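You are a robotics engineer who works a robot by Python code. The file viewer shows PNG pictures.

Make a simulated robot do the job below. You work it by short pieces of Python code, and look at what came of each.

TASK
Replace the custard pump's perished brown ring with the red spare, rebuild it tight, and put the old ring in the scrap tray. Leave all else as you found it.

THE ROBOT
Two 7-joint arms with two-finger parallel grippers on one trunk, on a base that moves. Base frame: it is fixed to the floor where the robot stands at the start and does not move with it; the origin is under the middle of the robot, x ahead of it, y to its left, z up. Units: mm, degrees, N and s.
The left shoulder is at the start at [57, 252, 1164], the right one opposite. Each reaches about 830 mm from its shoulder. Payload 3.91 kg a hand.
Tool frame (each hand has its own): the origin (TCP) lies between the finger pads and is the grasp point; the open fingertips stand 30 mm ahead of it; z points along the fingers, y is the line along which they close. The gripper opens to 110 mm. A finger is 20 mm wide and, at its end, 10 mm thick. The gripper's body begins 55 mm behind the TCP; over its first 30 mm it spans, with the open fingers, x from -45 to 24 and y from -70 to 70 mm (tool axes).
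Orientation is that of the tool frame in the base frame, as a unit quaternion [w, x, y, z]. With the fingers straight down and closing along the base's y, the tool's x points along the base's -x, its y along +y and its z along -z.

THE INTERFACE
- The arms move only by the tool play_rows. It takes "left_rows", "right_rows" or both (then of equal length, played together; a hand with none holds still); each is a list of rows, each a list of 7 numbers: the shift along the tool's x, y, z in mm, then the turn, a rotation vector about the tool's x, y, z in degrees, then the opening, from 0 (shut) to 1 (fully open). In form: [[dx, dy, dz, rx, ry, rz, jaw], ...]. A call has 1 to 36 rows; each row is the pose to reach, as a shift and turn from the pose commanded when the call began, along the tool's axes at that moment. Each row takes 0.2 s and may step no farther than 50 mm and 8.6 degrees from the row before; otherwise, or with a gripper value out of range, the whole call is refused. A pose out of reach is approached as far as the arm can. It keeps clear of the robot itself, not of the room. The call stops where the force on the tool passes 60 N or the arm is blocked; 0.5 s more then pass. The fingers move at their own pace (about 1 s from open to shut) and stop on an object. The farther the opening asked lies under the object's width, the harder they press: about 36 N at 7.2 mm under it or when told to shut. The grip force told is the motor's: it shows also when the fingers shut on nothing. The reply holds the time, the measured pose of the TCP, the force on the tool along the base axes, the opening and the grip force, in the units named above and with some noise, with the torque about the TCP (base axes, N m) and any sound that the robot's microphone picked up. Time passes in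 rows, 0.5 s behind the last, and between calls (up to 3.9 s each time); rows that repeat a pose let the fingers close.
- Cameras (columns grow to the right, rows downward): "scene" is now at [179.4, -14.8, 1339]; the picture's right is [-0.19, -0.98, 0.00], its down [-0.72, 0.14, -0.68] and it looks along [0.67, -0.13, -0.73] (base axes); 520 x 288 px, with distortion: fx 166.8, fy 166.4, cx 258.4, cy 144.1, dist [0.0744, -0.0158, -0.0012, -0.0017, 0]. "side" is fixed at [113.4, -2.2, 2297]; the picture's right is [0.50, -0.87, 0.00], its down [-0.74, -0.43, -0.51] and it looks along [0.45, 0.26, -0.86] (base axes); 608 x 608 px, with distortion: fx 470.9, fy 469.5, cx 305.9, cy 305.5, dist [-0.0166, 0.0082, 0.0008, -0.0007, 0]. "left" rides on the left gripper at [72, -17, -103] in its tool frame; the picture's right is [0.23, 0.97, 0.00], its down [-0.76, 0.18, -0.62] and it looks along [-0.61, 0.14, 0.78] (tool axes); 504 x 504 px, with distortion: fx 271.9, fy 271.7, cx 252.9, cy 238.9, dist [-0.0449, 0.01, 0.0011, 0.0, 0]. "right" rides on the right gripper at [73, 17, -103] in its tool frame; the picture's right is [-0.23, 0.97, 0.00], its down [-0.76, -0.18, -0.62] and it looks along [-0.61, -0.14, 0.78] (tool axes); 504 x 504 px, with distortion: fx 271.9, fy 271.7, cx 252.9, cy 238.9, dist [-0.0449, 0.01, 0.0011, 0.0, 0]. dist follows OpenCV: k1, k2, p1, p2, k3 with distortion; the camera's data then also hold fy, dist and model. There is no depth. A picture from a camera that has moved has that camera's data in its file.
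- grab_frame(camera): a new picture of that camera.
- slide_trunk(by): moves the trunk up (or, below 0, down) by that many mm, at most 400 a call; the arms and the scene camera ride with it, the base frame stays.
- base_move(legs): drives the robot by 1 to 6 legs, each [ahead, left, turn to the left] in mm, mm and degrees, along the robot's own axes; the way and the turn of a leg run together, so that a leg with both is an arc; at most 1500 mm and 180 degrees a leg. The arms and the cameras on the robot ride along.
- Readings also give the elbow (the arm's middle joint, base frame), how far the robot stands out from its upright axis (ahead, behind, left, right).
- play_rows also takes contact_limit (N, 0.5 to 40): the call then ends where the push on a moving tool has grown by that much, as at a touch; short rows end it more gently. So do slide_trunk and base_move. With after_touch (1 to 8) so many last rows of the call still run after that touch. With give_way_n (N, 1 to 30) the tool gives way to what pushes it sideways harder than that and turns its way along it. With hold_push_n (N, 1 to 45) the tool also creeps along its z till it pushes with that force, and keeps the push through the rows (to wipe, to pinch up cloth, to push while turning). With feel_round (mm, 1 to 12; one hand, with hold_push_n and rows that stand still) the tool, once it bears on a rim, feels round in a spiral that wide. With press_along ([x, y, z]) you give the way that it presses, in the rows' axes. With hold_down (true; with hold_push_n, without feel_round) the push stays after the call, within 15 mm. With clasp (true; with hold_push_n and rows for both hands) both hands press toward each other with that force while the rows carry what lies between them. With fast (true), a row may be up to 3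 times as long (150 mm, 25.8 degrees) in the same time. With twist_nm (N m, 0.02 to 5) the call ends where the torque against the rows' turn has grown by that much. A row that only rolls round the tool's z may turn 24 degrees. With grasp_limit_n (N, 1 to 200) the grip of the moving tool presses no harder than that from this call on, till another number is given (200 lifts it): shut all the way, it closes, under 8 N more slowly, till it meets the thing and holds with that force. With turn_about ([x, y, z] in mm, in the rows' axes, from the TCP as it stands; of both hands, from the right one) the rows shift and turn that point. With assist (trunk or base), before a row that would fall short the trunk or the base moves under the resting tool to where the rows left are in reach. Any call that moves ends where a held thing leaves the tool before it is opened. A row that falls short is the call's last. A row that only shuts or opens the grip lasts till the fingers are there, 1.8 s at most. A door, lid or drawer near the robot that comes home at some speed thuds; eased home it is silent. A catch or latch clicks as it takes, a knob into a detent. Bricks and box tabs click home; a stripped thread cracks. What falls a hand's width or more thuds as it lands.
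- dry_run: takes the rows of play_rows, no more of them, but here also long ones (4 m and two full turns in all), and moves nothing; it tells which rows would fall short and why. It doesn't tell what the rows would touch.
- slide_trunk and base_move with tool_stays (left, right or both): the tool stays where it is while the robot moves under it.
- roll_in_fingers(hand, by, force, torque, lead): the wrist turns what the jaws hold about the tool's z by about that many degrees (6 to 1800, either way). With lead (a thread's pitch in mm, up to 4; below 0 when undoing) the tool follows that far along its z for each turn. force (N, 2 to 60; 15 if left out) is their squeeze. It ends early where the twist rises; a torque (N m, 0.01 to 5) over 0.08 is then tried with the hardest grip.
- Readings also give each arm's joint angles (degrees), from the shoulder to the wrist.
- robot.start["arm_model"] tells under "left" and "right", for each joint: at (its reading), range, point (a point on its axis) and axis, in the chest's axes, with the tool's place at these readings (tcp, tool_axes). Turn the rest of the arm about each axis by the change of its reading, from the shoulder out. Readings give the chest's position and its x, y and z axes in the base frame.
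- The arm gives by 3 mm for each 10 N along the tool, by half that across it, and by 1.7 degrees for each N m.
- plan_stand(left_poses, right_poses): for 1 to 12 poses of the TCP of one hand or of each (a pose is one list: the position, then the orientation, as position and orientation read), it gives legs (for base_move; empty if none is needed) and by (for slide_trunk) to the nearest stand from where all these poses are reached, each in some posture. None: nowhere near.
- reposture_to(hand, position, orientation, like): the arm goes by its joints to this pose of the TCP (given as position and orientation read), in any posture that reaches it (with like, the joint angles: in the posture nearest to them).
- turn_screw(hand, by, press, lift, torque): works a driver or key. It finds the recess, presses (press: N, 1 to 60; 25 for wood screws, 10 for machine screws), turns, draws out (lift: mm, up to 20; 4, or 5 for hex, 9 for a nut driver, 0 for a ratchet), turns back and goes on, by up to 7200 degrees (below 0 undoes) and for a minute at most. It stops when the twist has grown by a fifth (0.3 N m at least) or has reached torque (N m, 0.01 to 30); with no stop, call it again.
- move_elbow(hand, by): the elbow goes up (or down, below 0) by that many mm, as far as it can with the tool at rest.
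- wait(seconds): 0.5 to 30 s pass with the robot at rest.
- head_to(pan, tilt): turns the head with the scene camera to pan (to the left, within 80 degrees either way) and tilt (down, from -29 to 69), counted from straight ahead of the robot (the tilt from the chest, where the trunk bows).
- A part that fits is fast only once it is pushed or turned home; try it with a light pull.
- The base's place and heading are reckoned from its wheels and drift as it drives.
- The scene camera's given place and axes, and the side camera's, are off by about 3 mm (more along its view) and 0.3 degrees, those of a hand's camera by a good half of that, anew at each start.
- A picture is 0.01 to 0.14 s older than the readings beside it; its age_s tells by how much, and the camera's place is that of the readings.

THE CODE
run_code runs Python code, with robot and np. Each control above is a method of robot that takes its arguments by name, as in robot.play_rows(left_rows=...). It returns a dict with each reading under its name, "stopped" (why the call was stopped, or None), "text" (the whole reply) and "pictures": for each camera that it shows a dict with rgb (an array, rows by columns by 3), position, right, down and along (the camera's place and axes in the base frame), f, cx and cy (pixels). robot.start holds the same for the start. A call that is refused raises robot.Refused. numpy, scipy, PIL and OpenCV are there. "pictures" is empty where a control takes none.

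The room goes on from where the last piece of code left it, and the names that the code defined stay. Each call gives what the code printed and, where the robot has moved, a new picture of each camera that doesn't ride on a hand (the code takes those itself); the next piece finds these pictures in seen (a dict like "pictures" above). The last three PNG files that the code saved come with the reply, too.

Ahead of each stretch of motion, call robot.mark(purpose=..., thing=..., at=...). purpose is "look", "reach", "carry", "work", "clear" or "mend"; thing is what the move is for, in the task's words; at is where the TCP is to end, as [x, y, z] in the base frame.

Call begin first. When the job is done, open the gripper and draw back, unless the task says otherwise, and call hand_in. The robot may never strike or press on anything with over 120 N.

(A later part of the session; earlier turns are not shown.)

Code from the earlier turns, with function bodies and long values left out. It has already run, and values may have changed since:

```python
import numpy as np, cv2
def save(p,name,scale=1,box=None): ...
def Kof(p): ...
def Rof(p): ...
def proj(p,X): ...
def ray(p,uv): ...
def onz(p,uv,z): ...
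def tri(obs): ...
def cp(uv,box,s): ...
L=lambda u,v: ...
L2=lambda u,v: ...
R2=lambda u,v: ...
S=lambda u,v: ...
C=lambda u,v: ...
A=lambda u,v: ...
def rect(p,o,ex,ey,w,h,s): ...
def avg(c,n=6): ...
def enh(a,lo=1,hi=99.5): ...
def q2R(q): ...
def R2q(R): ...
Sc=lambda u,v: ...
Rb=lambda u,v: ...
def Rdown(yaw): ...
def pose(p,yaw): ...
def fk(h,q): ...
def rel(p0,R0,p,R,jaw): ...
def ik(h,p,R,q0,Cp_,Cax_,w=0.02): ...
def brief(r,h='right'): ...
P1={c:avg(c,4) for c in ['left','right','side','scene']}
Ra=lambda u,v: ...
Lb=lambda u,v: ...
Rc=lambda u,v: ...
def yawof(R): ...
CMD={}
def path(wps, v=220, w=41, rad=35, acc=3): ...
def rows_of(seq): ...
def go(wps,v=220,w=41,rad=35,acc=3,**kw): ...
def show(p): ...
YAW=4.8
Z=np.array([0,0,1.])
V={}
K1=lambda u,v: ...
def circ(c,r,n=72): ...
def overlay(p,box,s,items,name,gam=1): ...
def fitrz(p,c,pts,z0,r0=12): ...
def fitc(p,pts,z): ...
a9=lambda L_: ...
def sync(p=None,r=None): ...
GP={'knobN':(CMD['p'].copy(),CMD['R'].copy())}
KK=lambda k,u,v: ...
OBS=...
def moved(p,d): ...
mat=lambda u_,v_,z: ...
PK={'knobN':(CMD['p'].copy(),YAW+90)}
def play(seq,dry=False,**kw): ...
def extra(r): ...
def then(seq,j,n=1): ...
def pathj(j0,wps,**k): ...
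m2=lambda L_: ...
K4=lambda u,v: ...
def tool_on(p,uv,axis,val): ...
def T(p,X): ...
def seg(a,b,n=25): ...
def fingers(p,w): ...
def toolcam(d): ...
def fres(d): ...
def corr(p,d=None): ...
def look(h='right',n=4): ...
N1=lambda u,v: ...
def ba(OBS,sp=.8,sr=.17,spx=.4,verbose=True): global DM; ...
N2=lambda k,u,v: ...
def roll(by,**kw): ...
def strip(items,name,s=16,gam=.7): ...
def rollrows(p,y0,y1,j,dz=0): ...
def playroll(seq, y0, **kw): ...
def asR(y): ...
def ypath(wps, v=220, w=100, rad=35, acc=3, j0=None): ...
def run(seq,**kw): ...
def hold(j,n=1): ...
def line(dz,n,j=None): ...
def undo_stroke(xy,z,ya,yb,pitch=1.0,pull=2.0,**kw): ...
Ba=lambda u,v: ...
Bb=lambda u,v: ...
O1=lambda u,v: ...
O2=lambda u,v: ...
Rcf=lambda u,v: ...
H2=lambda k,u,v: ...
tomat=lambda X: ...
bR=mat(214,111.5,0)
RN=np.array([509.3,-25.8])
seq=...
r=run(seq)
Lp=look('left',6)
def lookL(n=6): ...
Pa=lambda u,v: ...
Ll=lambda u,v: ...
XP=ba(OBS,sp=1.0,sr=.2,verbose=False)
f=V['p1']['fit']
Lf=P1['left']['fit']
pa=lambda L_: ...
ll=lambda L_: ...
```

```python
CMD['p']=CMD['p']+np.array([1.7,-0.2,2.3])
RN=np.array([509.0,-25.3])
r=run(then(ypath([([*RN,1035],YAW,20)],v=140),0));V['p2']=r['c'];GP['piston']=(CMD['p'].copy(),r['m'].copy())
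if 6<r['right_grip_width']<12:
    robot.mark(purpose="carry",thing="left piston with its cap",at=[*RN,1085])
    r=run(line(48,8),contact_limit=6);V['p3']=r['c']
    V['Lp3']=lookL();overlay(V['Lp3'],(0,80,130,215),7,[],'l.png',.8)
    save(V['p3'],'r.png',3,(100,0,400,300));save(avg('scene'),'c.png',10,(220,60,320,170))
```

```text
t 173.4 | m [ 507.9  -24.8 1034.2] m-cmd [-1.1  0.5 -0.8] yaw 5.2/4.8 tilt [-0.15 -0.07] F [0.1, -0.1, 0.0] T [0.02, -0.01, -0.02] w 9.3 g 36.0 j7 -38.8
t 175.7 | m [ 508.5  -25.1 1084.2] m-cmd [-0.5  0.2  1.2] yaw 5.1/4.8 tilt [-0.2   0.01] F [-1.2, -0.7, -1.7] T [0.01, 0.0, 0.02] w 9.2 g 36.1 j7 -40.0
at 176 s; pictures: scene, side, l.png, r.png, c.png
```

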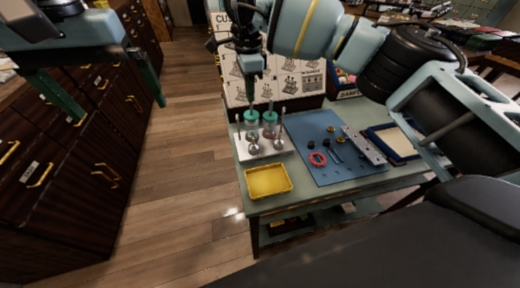

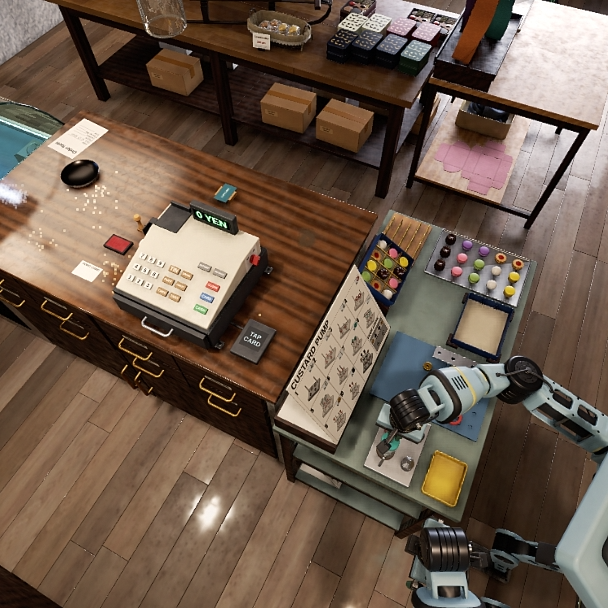

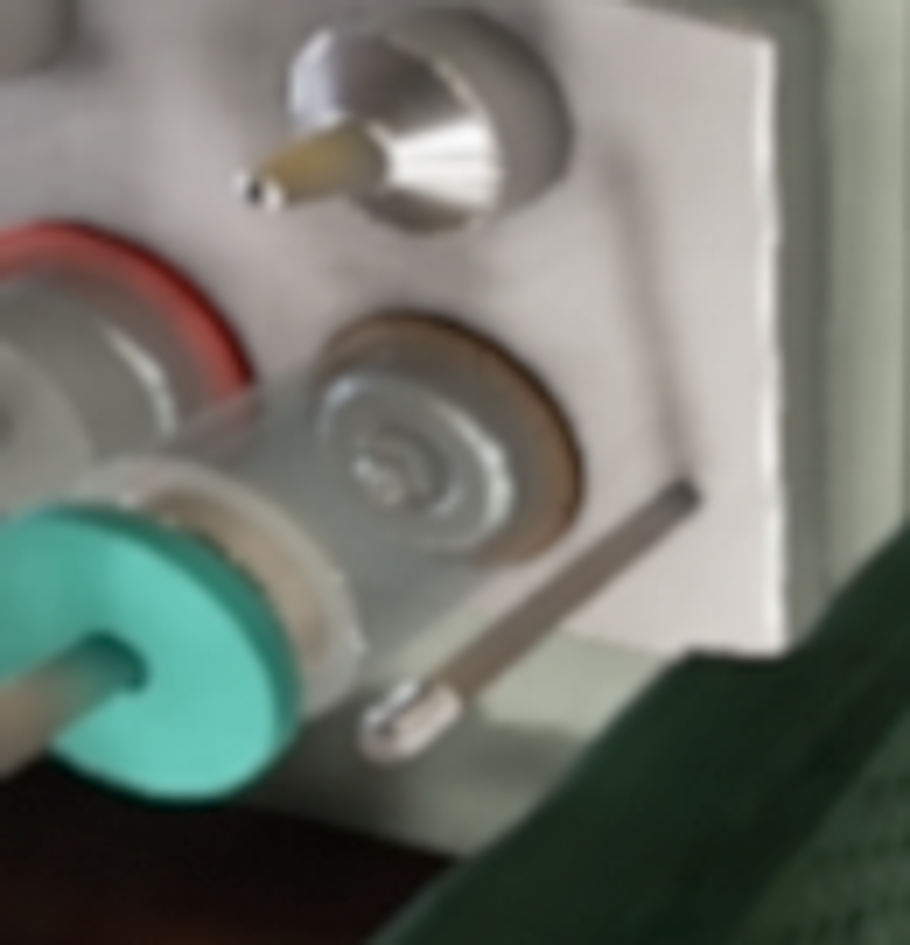

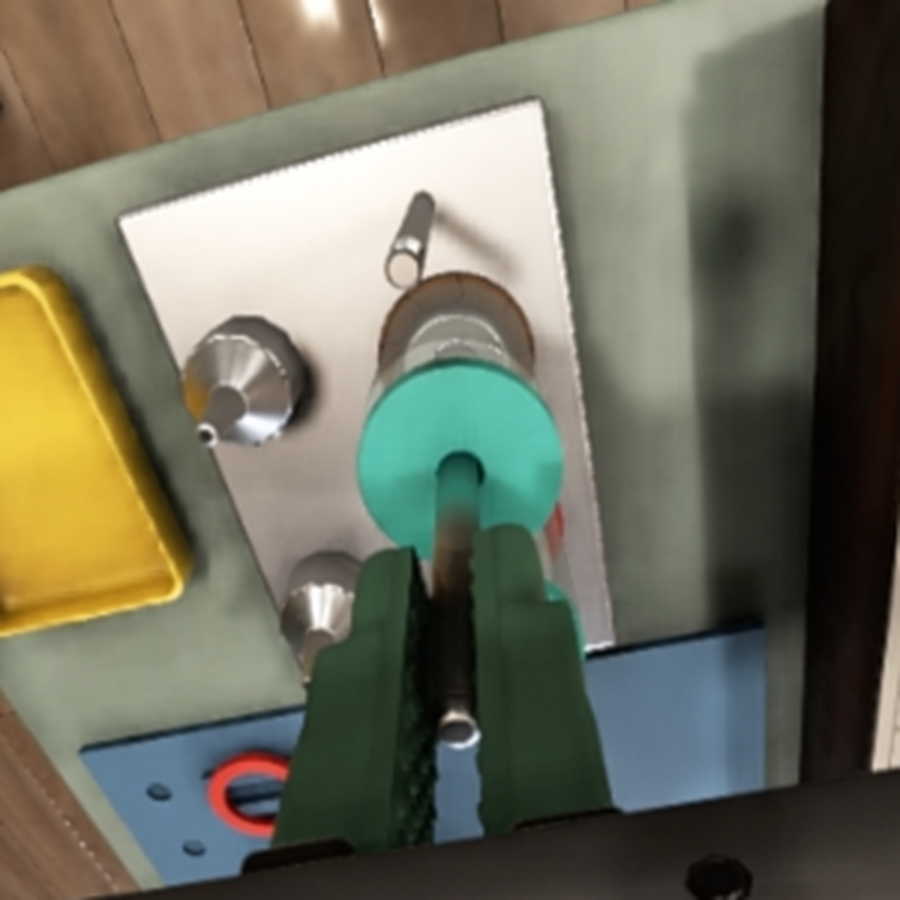

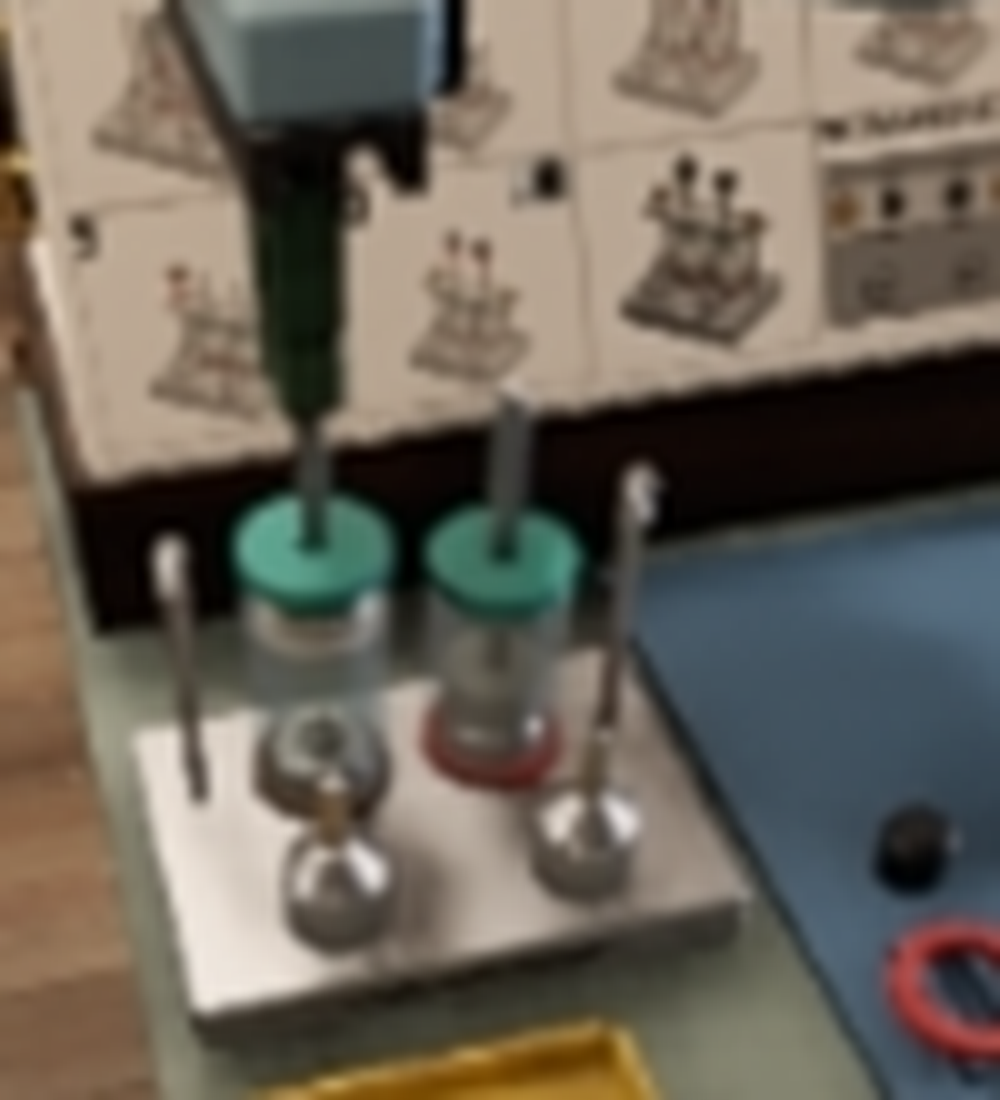

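```python
pP=mat(150,272,0)
robot.mark(purpose="carry",thing="left piston with its cap",at=list(pP+Z*988))
r=run(line(24,4),contact_limit=5);V['Lp4']=lookL();sc4=avg('scene')
if not r['stopped']:
    r=run(ypath([([*RN,1135],YAW,0),([545,30,1142],YAW,0),([760,36,1130],YAW,0),(pP+Z*1060,YAW,0),(pP+Z*1003,YAW,0)],rad=[14,25,50,25],v=180,acc=4))
    r=run(line(-26,8),contact_limit=3)
    V['m5']=r['c'];save(V['m5'],'r.png',2);PK['piston']=(r['m'].copy(),YAW,CMD['p'].copy())
overlay(V['Lp4'],(0,80,130,215),7,[],'l.png',.8);save(avg('scene'),'c.png',10,(280,70,380,170))
```

```text
t 177.1 | m [ 508.7  -25.9 1108.7] m-cmd [-0.3 -0.6  1.7] yaw 5.1/4.8 tilt [-0.12 -0.06] F [0.0, -0.1, -1.1] T [0.0, -0.06, 0.01] w 9.2 g 35.7 j7 -40.5
t 180.6 | m [ 812.6   36.9 1001.3] m-cmd [-1.1  2.3 -1.7] yaw 5.1/4.8 tilt [-0.11 -0.05] F [-0.3, -0.4, -1.0] T [0.01, 0.0, -0.01] w 9.2 g 35.7 j7 -77.9
t 182.0 | m [813.5  35.7 994.5] m-cmd [-0.2  1.1 -0. ] yaw 5.1/4.8 tilt [-0.11  0.06] F [-0.4, -0.1, 0.0] T [-0.01, 0.03, 0.06] w 9.2 g 36.4 j7 -77.8
   > stopped in row 5 (right hand): the force on the tool changed by as much as was asked; the commanded pose now lies on the row's line, as far along as the tool got
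at 182 s; pictures: scene, side, r.png, l.png, c.png
```

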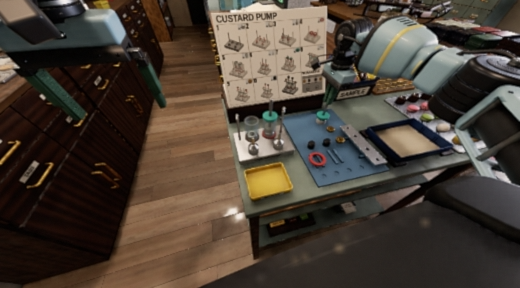

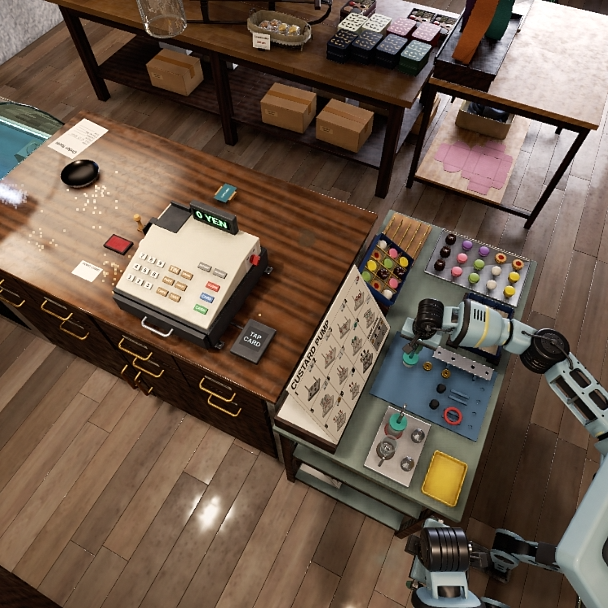

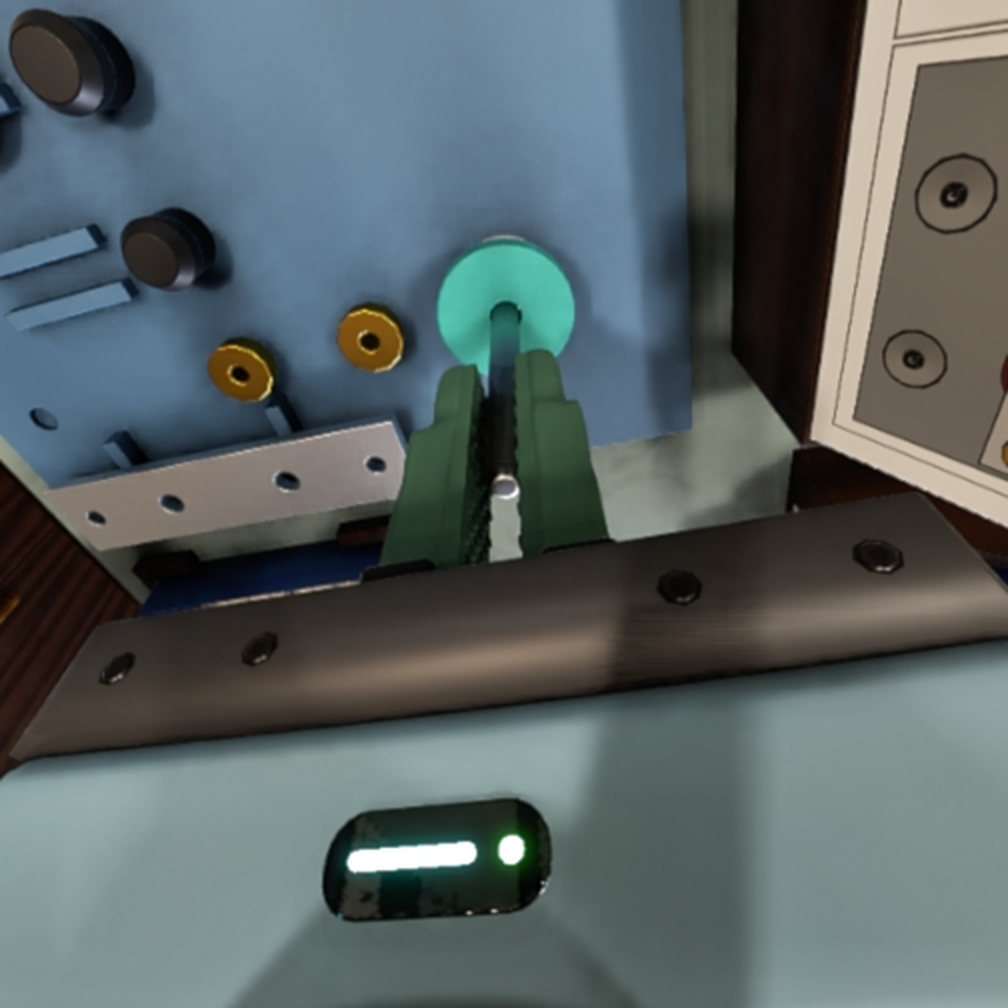

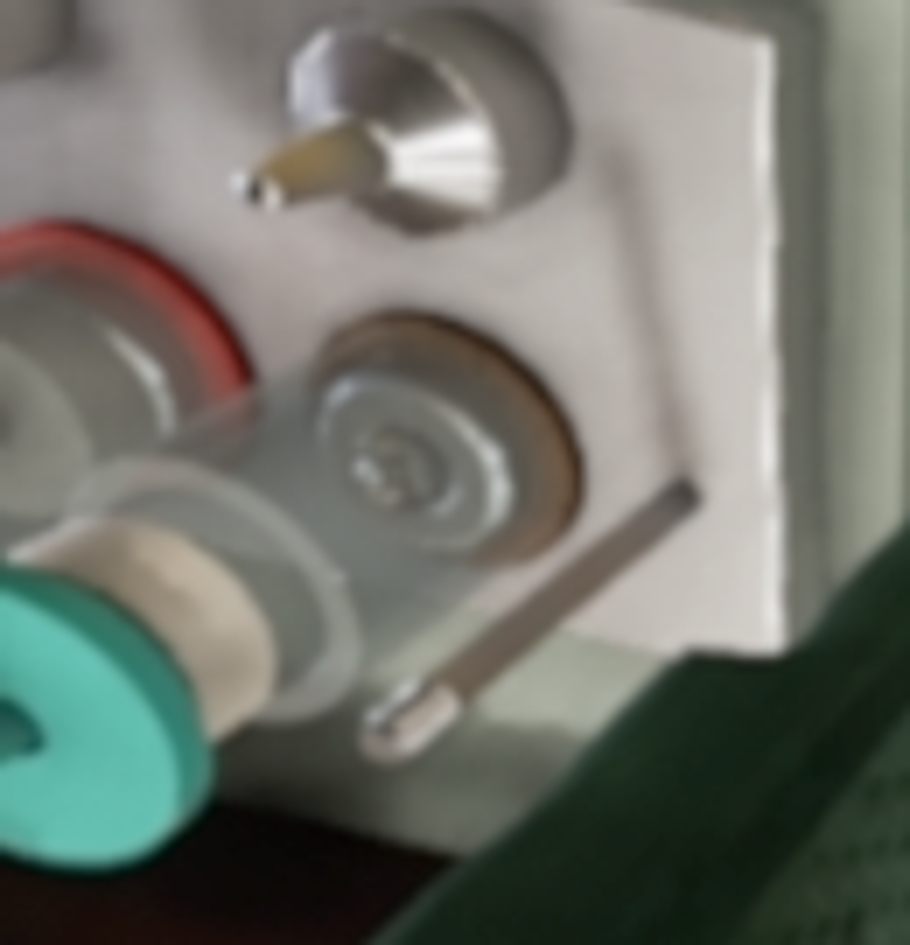

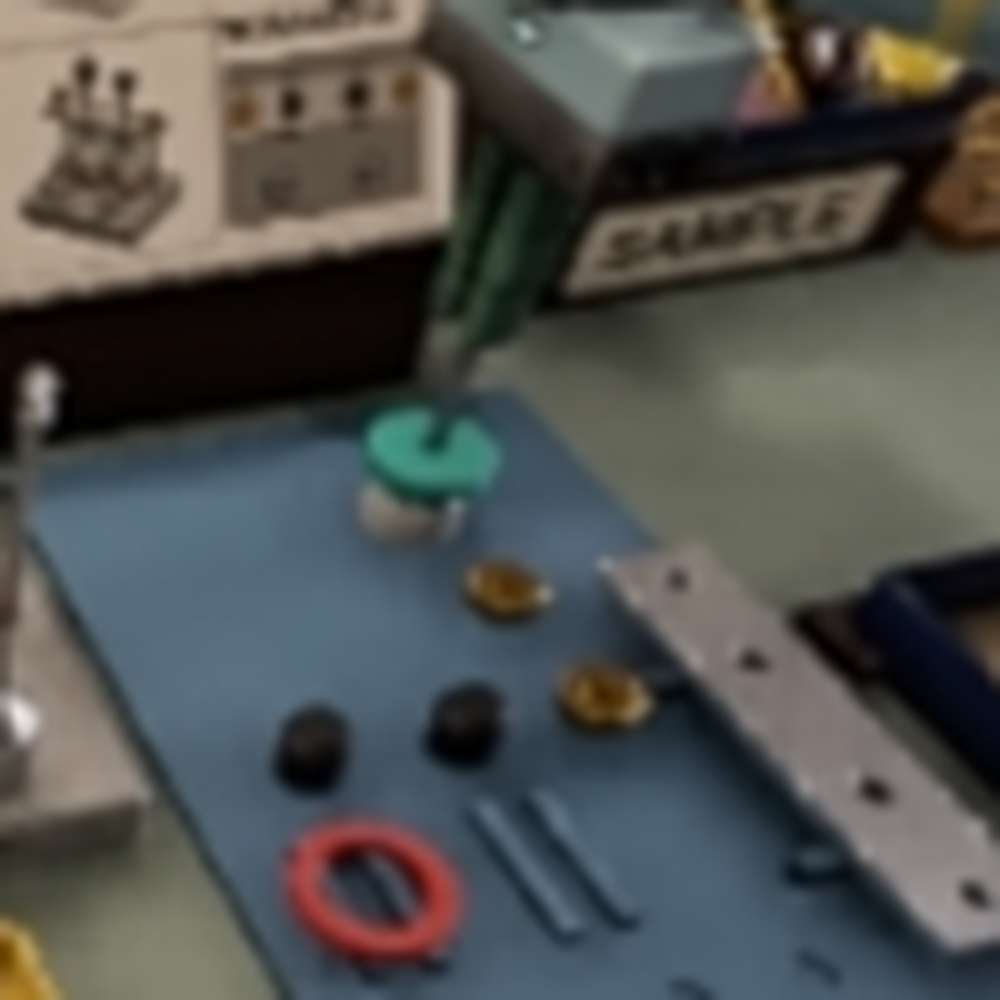

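```python
robot.mark(purpose="clear",thing="left piston with its cap",at=list(pP+Z*1045))
r=run(hold(26));V['m6']=r['c']
d=np.abs(V['m6']['rgb'][115:190,215:290].astype(float)-V['m5']['rgb'][115:190,215:290]).mean(2)
sh=cv2.phaseCorrelate(V['m5']['rgb'][115:171,216:290].mean(2),V['m6']['rgb'][115:171,216:290].mean(2),cv2.createHanningWindow((74,56),cv2.CV_64F));print(sh)
save(V['m6'],'a.png',3,(100,0,400,300))
if np.hypot(*sh[0])<3:
    BN=np.array([509.0,-25.6])
    robot.mark(purpose="reach",thing="left barrel",at=[*BN,982])
    r=run(ypath([(pP+Z*1095,YAW,34),([640,-5,1098],YAW,56),([*BN,1095],YAW,66),([*BN,1020],YAW,66)],rad=[40,40,16]))
    V['c1']=r['c'];overlay(V['c1'],(110,20,350,280),5,[circ([*BN,975],25),circ([*BN,975],20),circ([*BN,894],26.7),np.array([XP[k] for k in ('nozN','bNR','studN','bNL')])],'r.png',.9)
    V['Lc1']=lookL();overlay(V['Lc1'],(0,80,130,215),7,[circ([*BN,975],25),circ([*BN,975],20)],'l.png',.8)
```

```text
t 182.6 | m [813.7  35.6 994.5] m-cmd [-0.   1.  -0.1] yaw 5.0/4.8 tilt [-0.1   0.06] F [-0.1, -0.3, 0.1] T [-0.01, 0.03, -0.02] w 26.0 g 0.1 j7 -77.7
((0.6301774185536573, -0.2364609527197885), 0.9734107393603499)
t 185.8 | m [ 508.3  -24.9 1017.7] m-cmd [-0.7  0.7 -2.3] yaw 5.1/4.8 tilt [-0.16 -0.14] F [0.1, 0.6, 0.7] T [0.01, -0.04, -0.01] w 66.2 g 0.2 j7 -38.8
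at 186 s; pictures: scene, side, a.png, r.png, l.png
```

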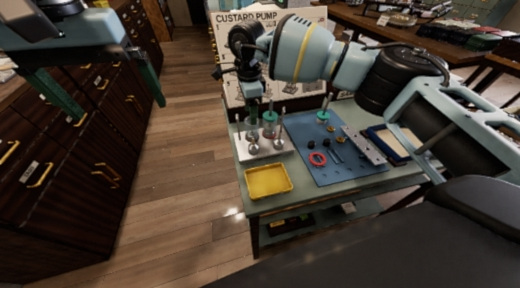

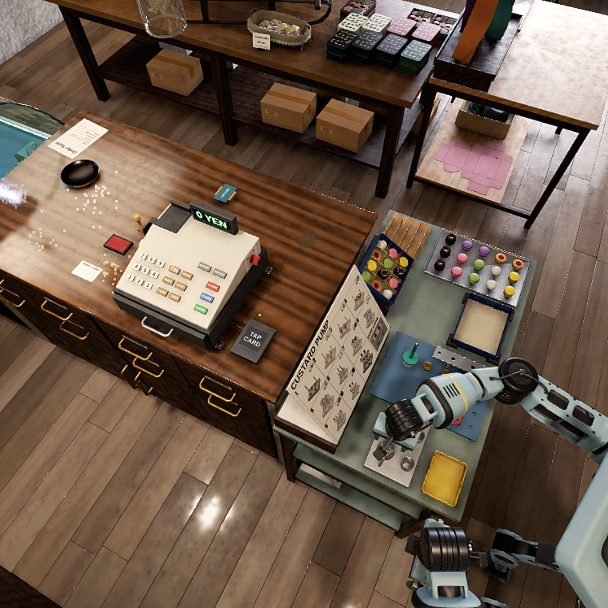

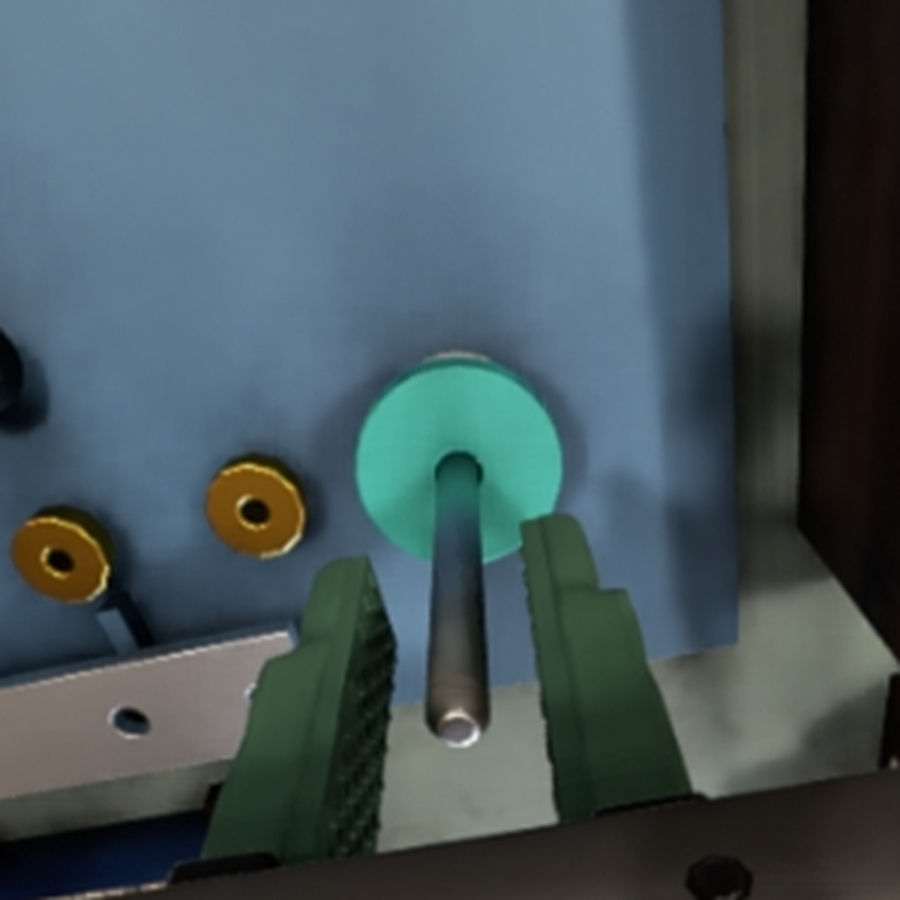

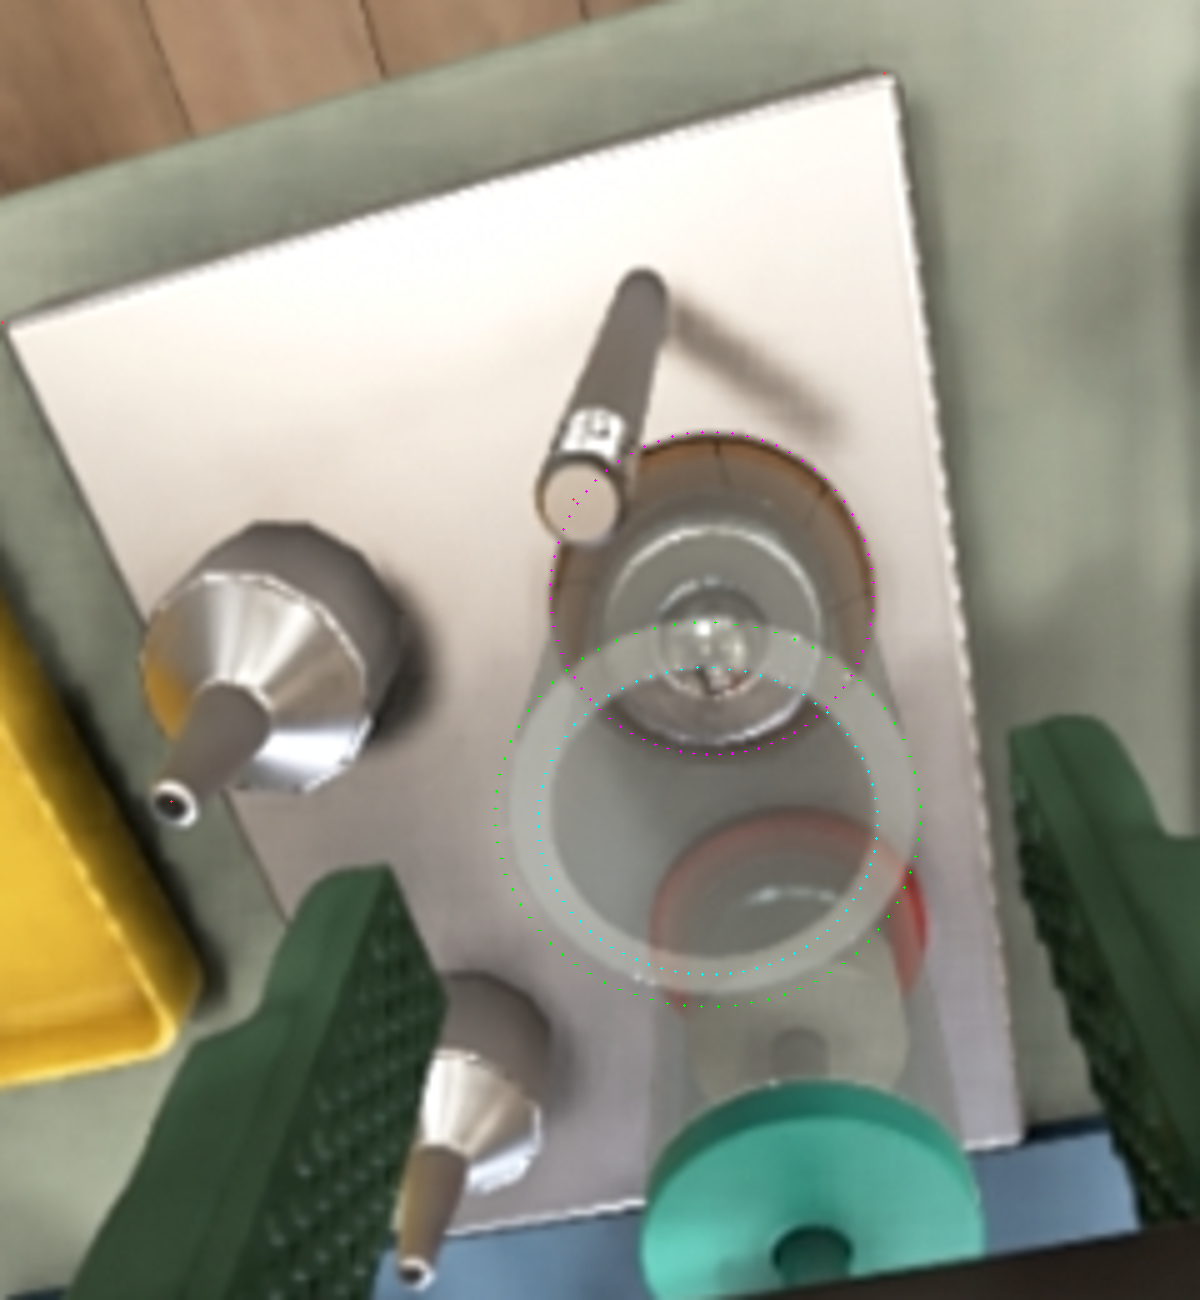

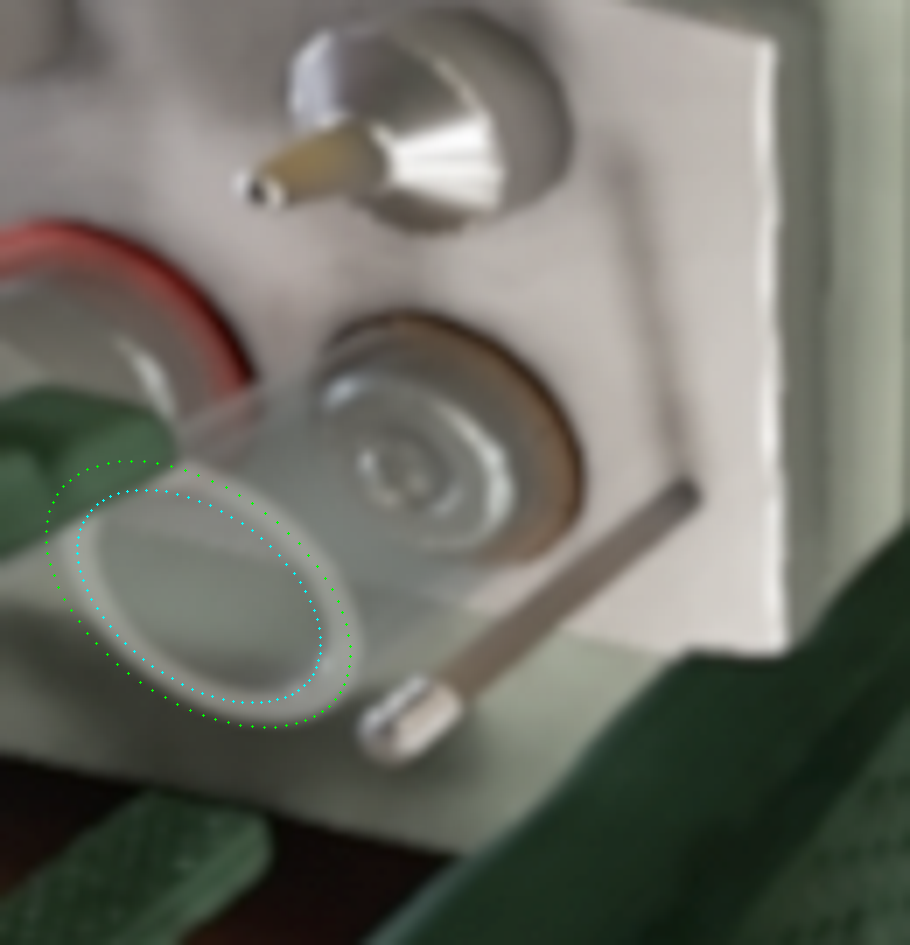

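```python
Ca=lambda u,v:(V['c1'],cp((u,v),(110,20),5))
OBS['nozN']+=[Ca(174,803)];OBS['bNR']+=[Ca(4,330)];OBS['studN']+=[Ca(581,503)];OBS['bNL']+=[Ca(899,78)];OBS['footN']+=[Ca(643,292)];OBS['nozF']+=[Ca(414,1273)];OBS['bFL']+=[Ca(1024,1142)]
XP=ba(OBS,sp=1.0,sr=.2,verbose=False)
f=V['c1']['fit'];Lf=P1['left']['fit'];print('true TCP',f['tp'].round(1),CMD['p'])
ca=lambda L_:[cp(uv,(110,20),5) for uv in L_]
for z in (972,974,976):
    print(z,'outer',fitc(f,ca([(715,618),(510,800),(919,800),(715,995),(570,680),(860,930),(575,940)]),z),'inner',fitc(f,ca([(715,668),(552,805),(877,805),(715,961)]),z),fitc(Lf,[cp(uv,(0,80),7) for uv in [(97,560),(160,492),(326,630),(255,692),(270,535),(150,650)]],z))
print('ring',fitc(f,ca([(715,434),(552,600),(876,600),(830,485),(640,452)]),894))
r=run(then(ypath([([508.5,-25.4,982],YAW,60)],v=120),0));V['c2']=r['c'];GP['barrel']=(CMD['p'].copy(),r['m'].copy())
if 44<r['right_grip_width']<51 and np.linalg.norm(r['right_contact_force'])<10:
    robot.mark(purpose="carry",thing="left barrel",at=[508.5,-25.4,1010])
    r=run(line(28,5),contact_limit=8);V['c3']=r['c']
    V['Lc3']=lookL();overlay(V['Lc3'],(0,80,130,215),7,[],'l.png',.8)
    overlay(V['c3'],(110,20,350,280),4,[],'r.png',.9);overlay(V['c2'],(110,20,350,280),4,[],'a.png',.9)
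```

```text
rms 0.67 mount [-1.09  0.83  1.2  -0.07  0.01 -0.1   0.62  9.87  0.03]
nutN [ 462.9  -29.7 1002.7]
nutF [ 621.3  -16.1 1002.8]
plNR [448.5 -52.1 986.7]
plFR [638.6 -36.2 988.5]
plNL [445.9  -9.9 989.6]
nozN [503.5 -95.9 957.9]
nozF [592.3 -88.4 958. ]
bFR [ 648.5 -109.5  889.5]
bNR [ 452.6 -126.7  889.2]
holeF [574.5 -19.8 988.4]
holeN [509.4 -25.5 987.3]
knobF [ 574.5  -20.5 1058.4]
rodtopN [ 509.3  -25.3 1044.1]
plFL [635.    6.6 988.5]
rodtopF [ 575.1  -19.2 1045.2]
bFL [637.2  25.3 889.1]
studN [ 462.9  -29.7 1004.1]
studF [ 621.4  -15.9 1003.7]
bNL [441.4   9.7 881.8]
footN [462.4 -29.8 891.5]
capN [508.6 -25.2 983.1]
true TCP [ 508.1  -25.5 1016.9] [ 509.   -25.6 1020. ]
972 outer (array([508.92, -25.45,  24.24]), np.float64(0.6)) inner (array([509.19, -25.43,  19.35]), np.float64(0.08)) (array([509.1 , -24.81,  19.26]), np.float64(0.59))
974 outer (array([507.92, -25.3 ,  23.91]), np.float64(0.59)) inner (array([508.18, -25.28,  19.08]), np.float64(0.07)) (array([507.76, -26.24,  19.14]), np.float64(0.58))
976 outer (array([506.91, -25.15,  23.58]), np.float64(0.59)) inner (array([507.17, -25.13,  18.82]), np.float64(0.07)) (array([506.43, -27.68,  19.02]), np.float64(0.58))
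ring (array([509.08, -25.96,  26.71]), np.float64(0.11))
t 187.9 | m [507.4 -24.9 980.5] m-cmd [-1.1  0.5 -1.5] yaw 5.0/4.8 tilt [-0.12 -0.2 ] F [-0.5, 0.5, 1.0] T [0.02, 0.01, 0.02] w 49.2 g 36.0 j7 -38.6
t 189.4 | m [ 508.7  -25.9 1011.5] m-cmd [ 0.2 -0.5  1.5] yaw 5.0/4.8 tilt [-0.05 -0.12] F [-0.7, -0.3, -0.6] T [-0.01, -0.02, 0.05] w 49.2 g 35.9 j7 -38.5
at 189 s; pictures: scene, side, l.png, r.png, a.png
```

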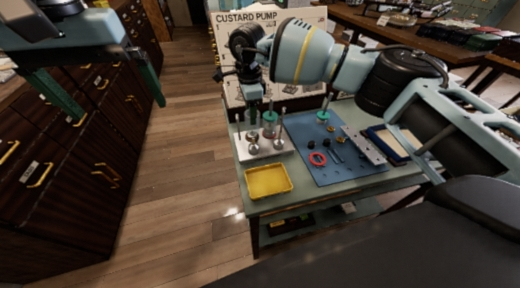

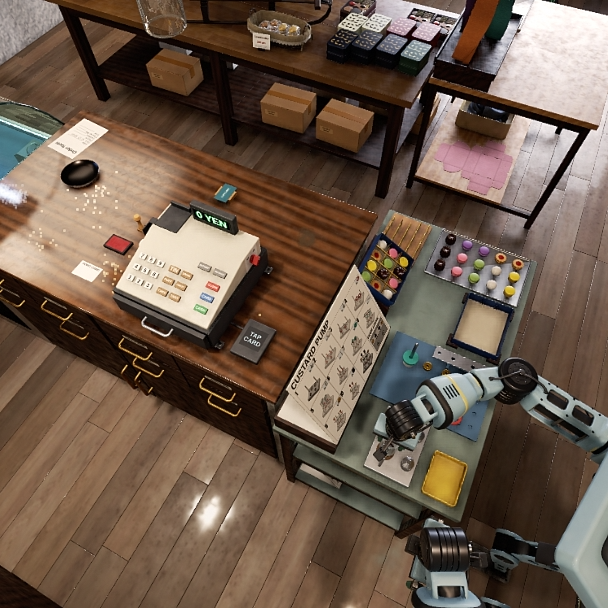

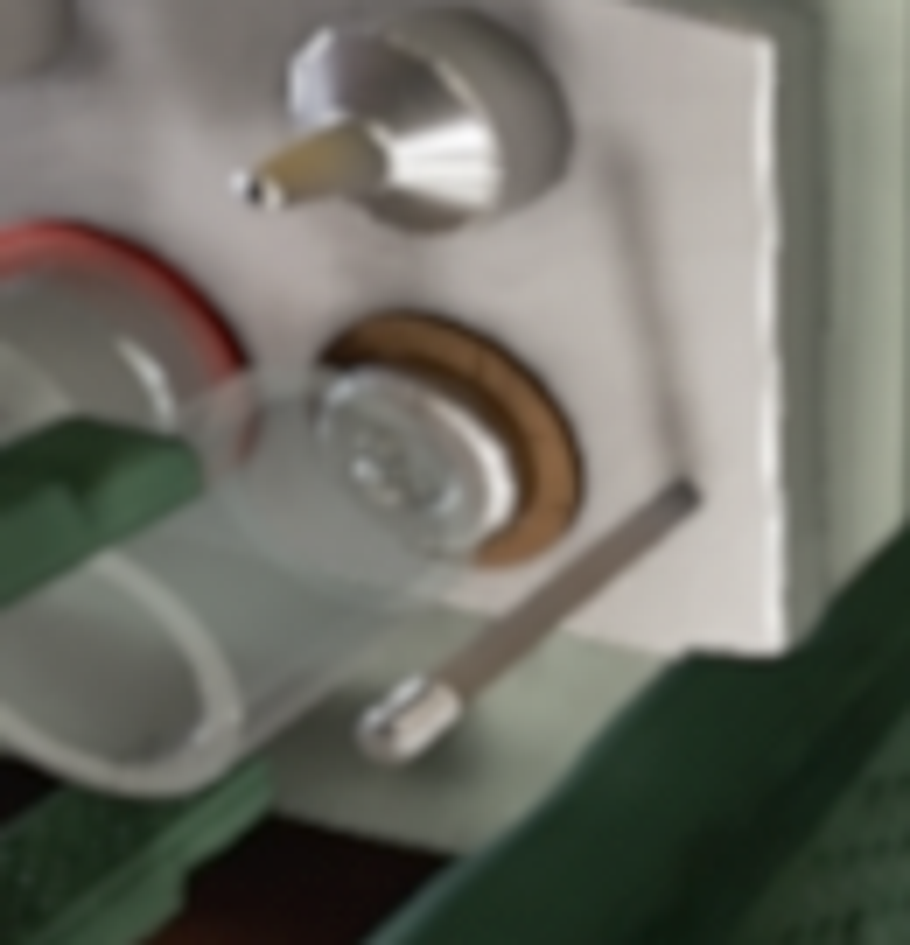

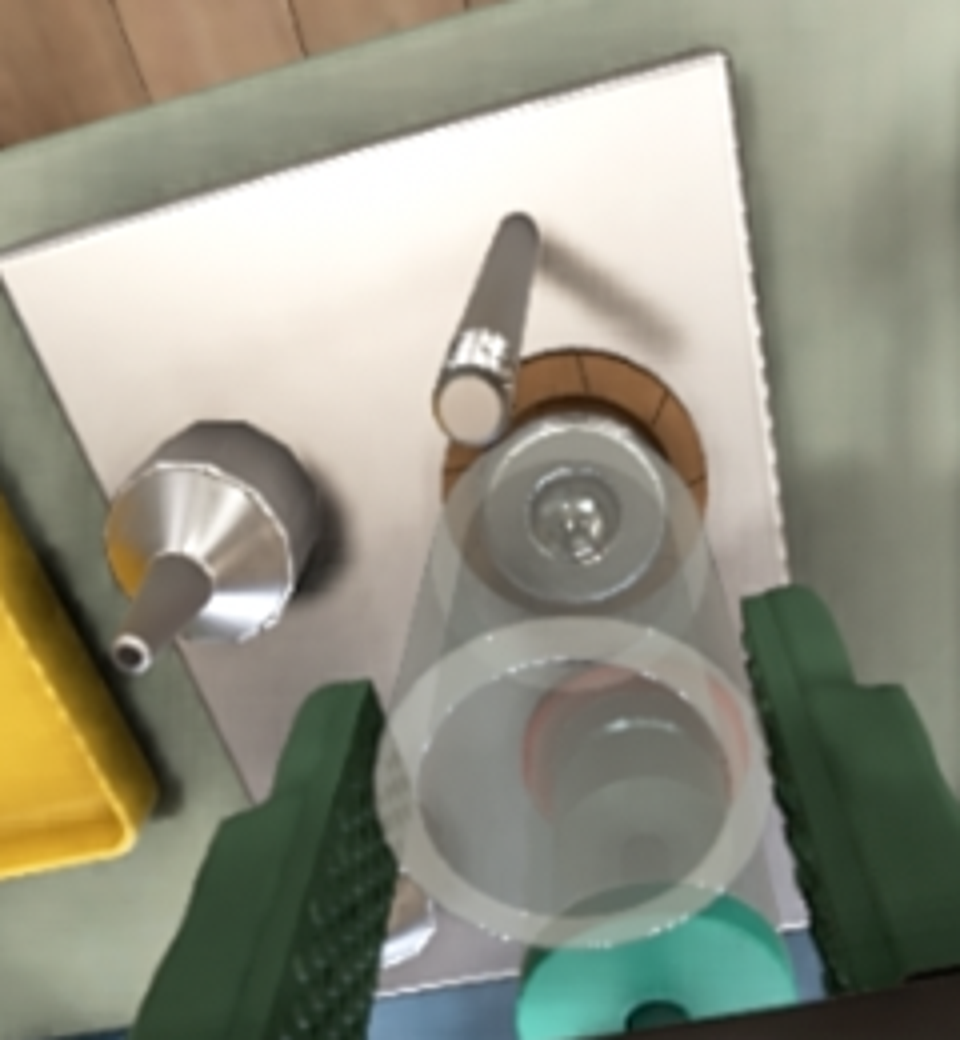

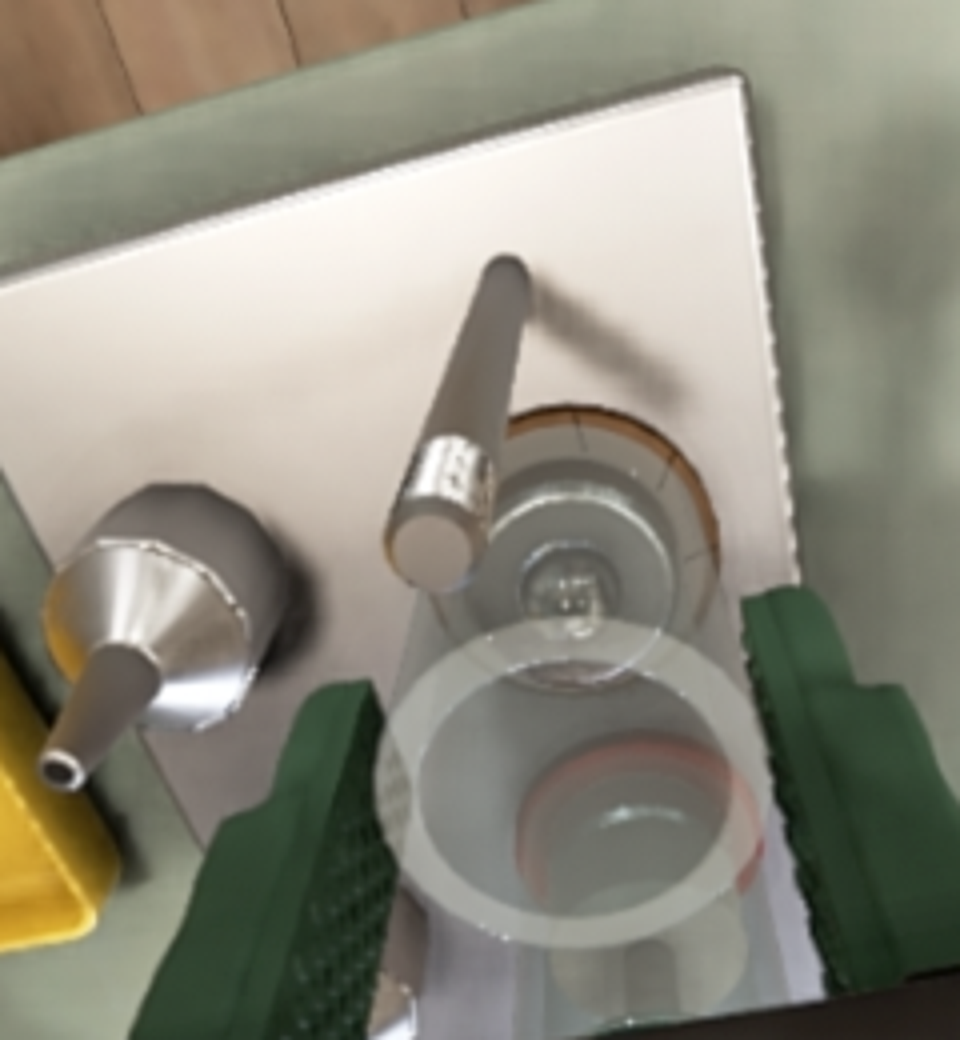

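```python
scH=avg('scene',8);sdH=avg('side',8);handH=(V['c3']['tp'].copy(),V['c3']['tR'].copy());LH=V['Lc3']
bP=mat(72,240,0)
robot.mark(purpose="carry",thing="left barrel",at=list(bP+Z*952))
r=run(ypath([([508.5,-25.4,1098],YAW,0),([540,34,1108],YAW,0),([690,34,1105],YAW,0),(bP+Z*1040,YAW,0),(bP+Z*957,YAW,0)],rad=[22,25,40,25],v=200,acc=4))
r=run(line(-10,5),contact_limit=3)
V['m7']=r['c'];save(V['m7'],'r.png',2);PK['barrel']=(r['m'].copy(),YAW,CMD['p'].copy())
def boxedges(x0,x1,y0,y1,z0,z1,n=14):
    out=[]
    for y in (y0,y1):
        for z in (z0,z1): out.append(seg([x0,y,z],[x1,y,z],n))
        for x in (x0,x1): out.append(seg([x,y,z0],[x,y,z1],n))
    for x in (x0,x1):
        for z in (z0,z1): out.append(seg([x,y0,z],[x,y1,z],n))
    return np.concatenate(out)
TH=lambda X:handH[0]+np.atleast_2d(X)@handH[1].T
overlay(scH,(205,40,305,150),11,[TH(boxedges(-45,24,-70,70,-85,-55)),TH(circ([73,17,-103],3,12)),TH(boxedges(-10,10,-35,35,-55,30)),np.concatenate([seg([*XP['studN'][:2],889],XP['studN']),seg([575,-19.3,981],XP['rodtopF'])])],'a.png',.6)
V['Lring']=lookL();overlay(V['Lring'],(0,80,130,215),7,[],'l.png',.8)
```

```text
t 192.9 | m [737.8  -3.2 959.7] m-cmd [-0.9  0.6  2.7] yaw 5.2/4.8 tilt [-0.04 -0.1 ] F [0.8, 0.1, -1.1] T [-0.02, -0.04, -0.01] w 49.2 g 36.0 j7 -60.3
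t 194.3 | m [737.   -3.5 952.9] m-cmd [-1.6  0.3 -0. ] yaw 5.1/4.8 tilt [-0.14 -0.13] F [-0.9, -0.5, -0.3] T [-0.01, -0.01, 0.04] w 49.2 g 36.8 j7 -60.5
   > stopped in row 5 (right hand): the force on the tool changed by as much as was asked; the commanded pose now lies on the row's line, as far along as the tool got
at 194 s; pictures: scene, side, r.png, a.png, l.png
```

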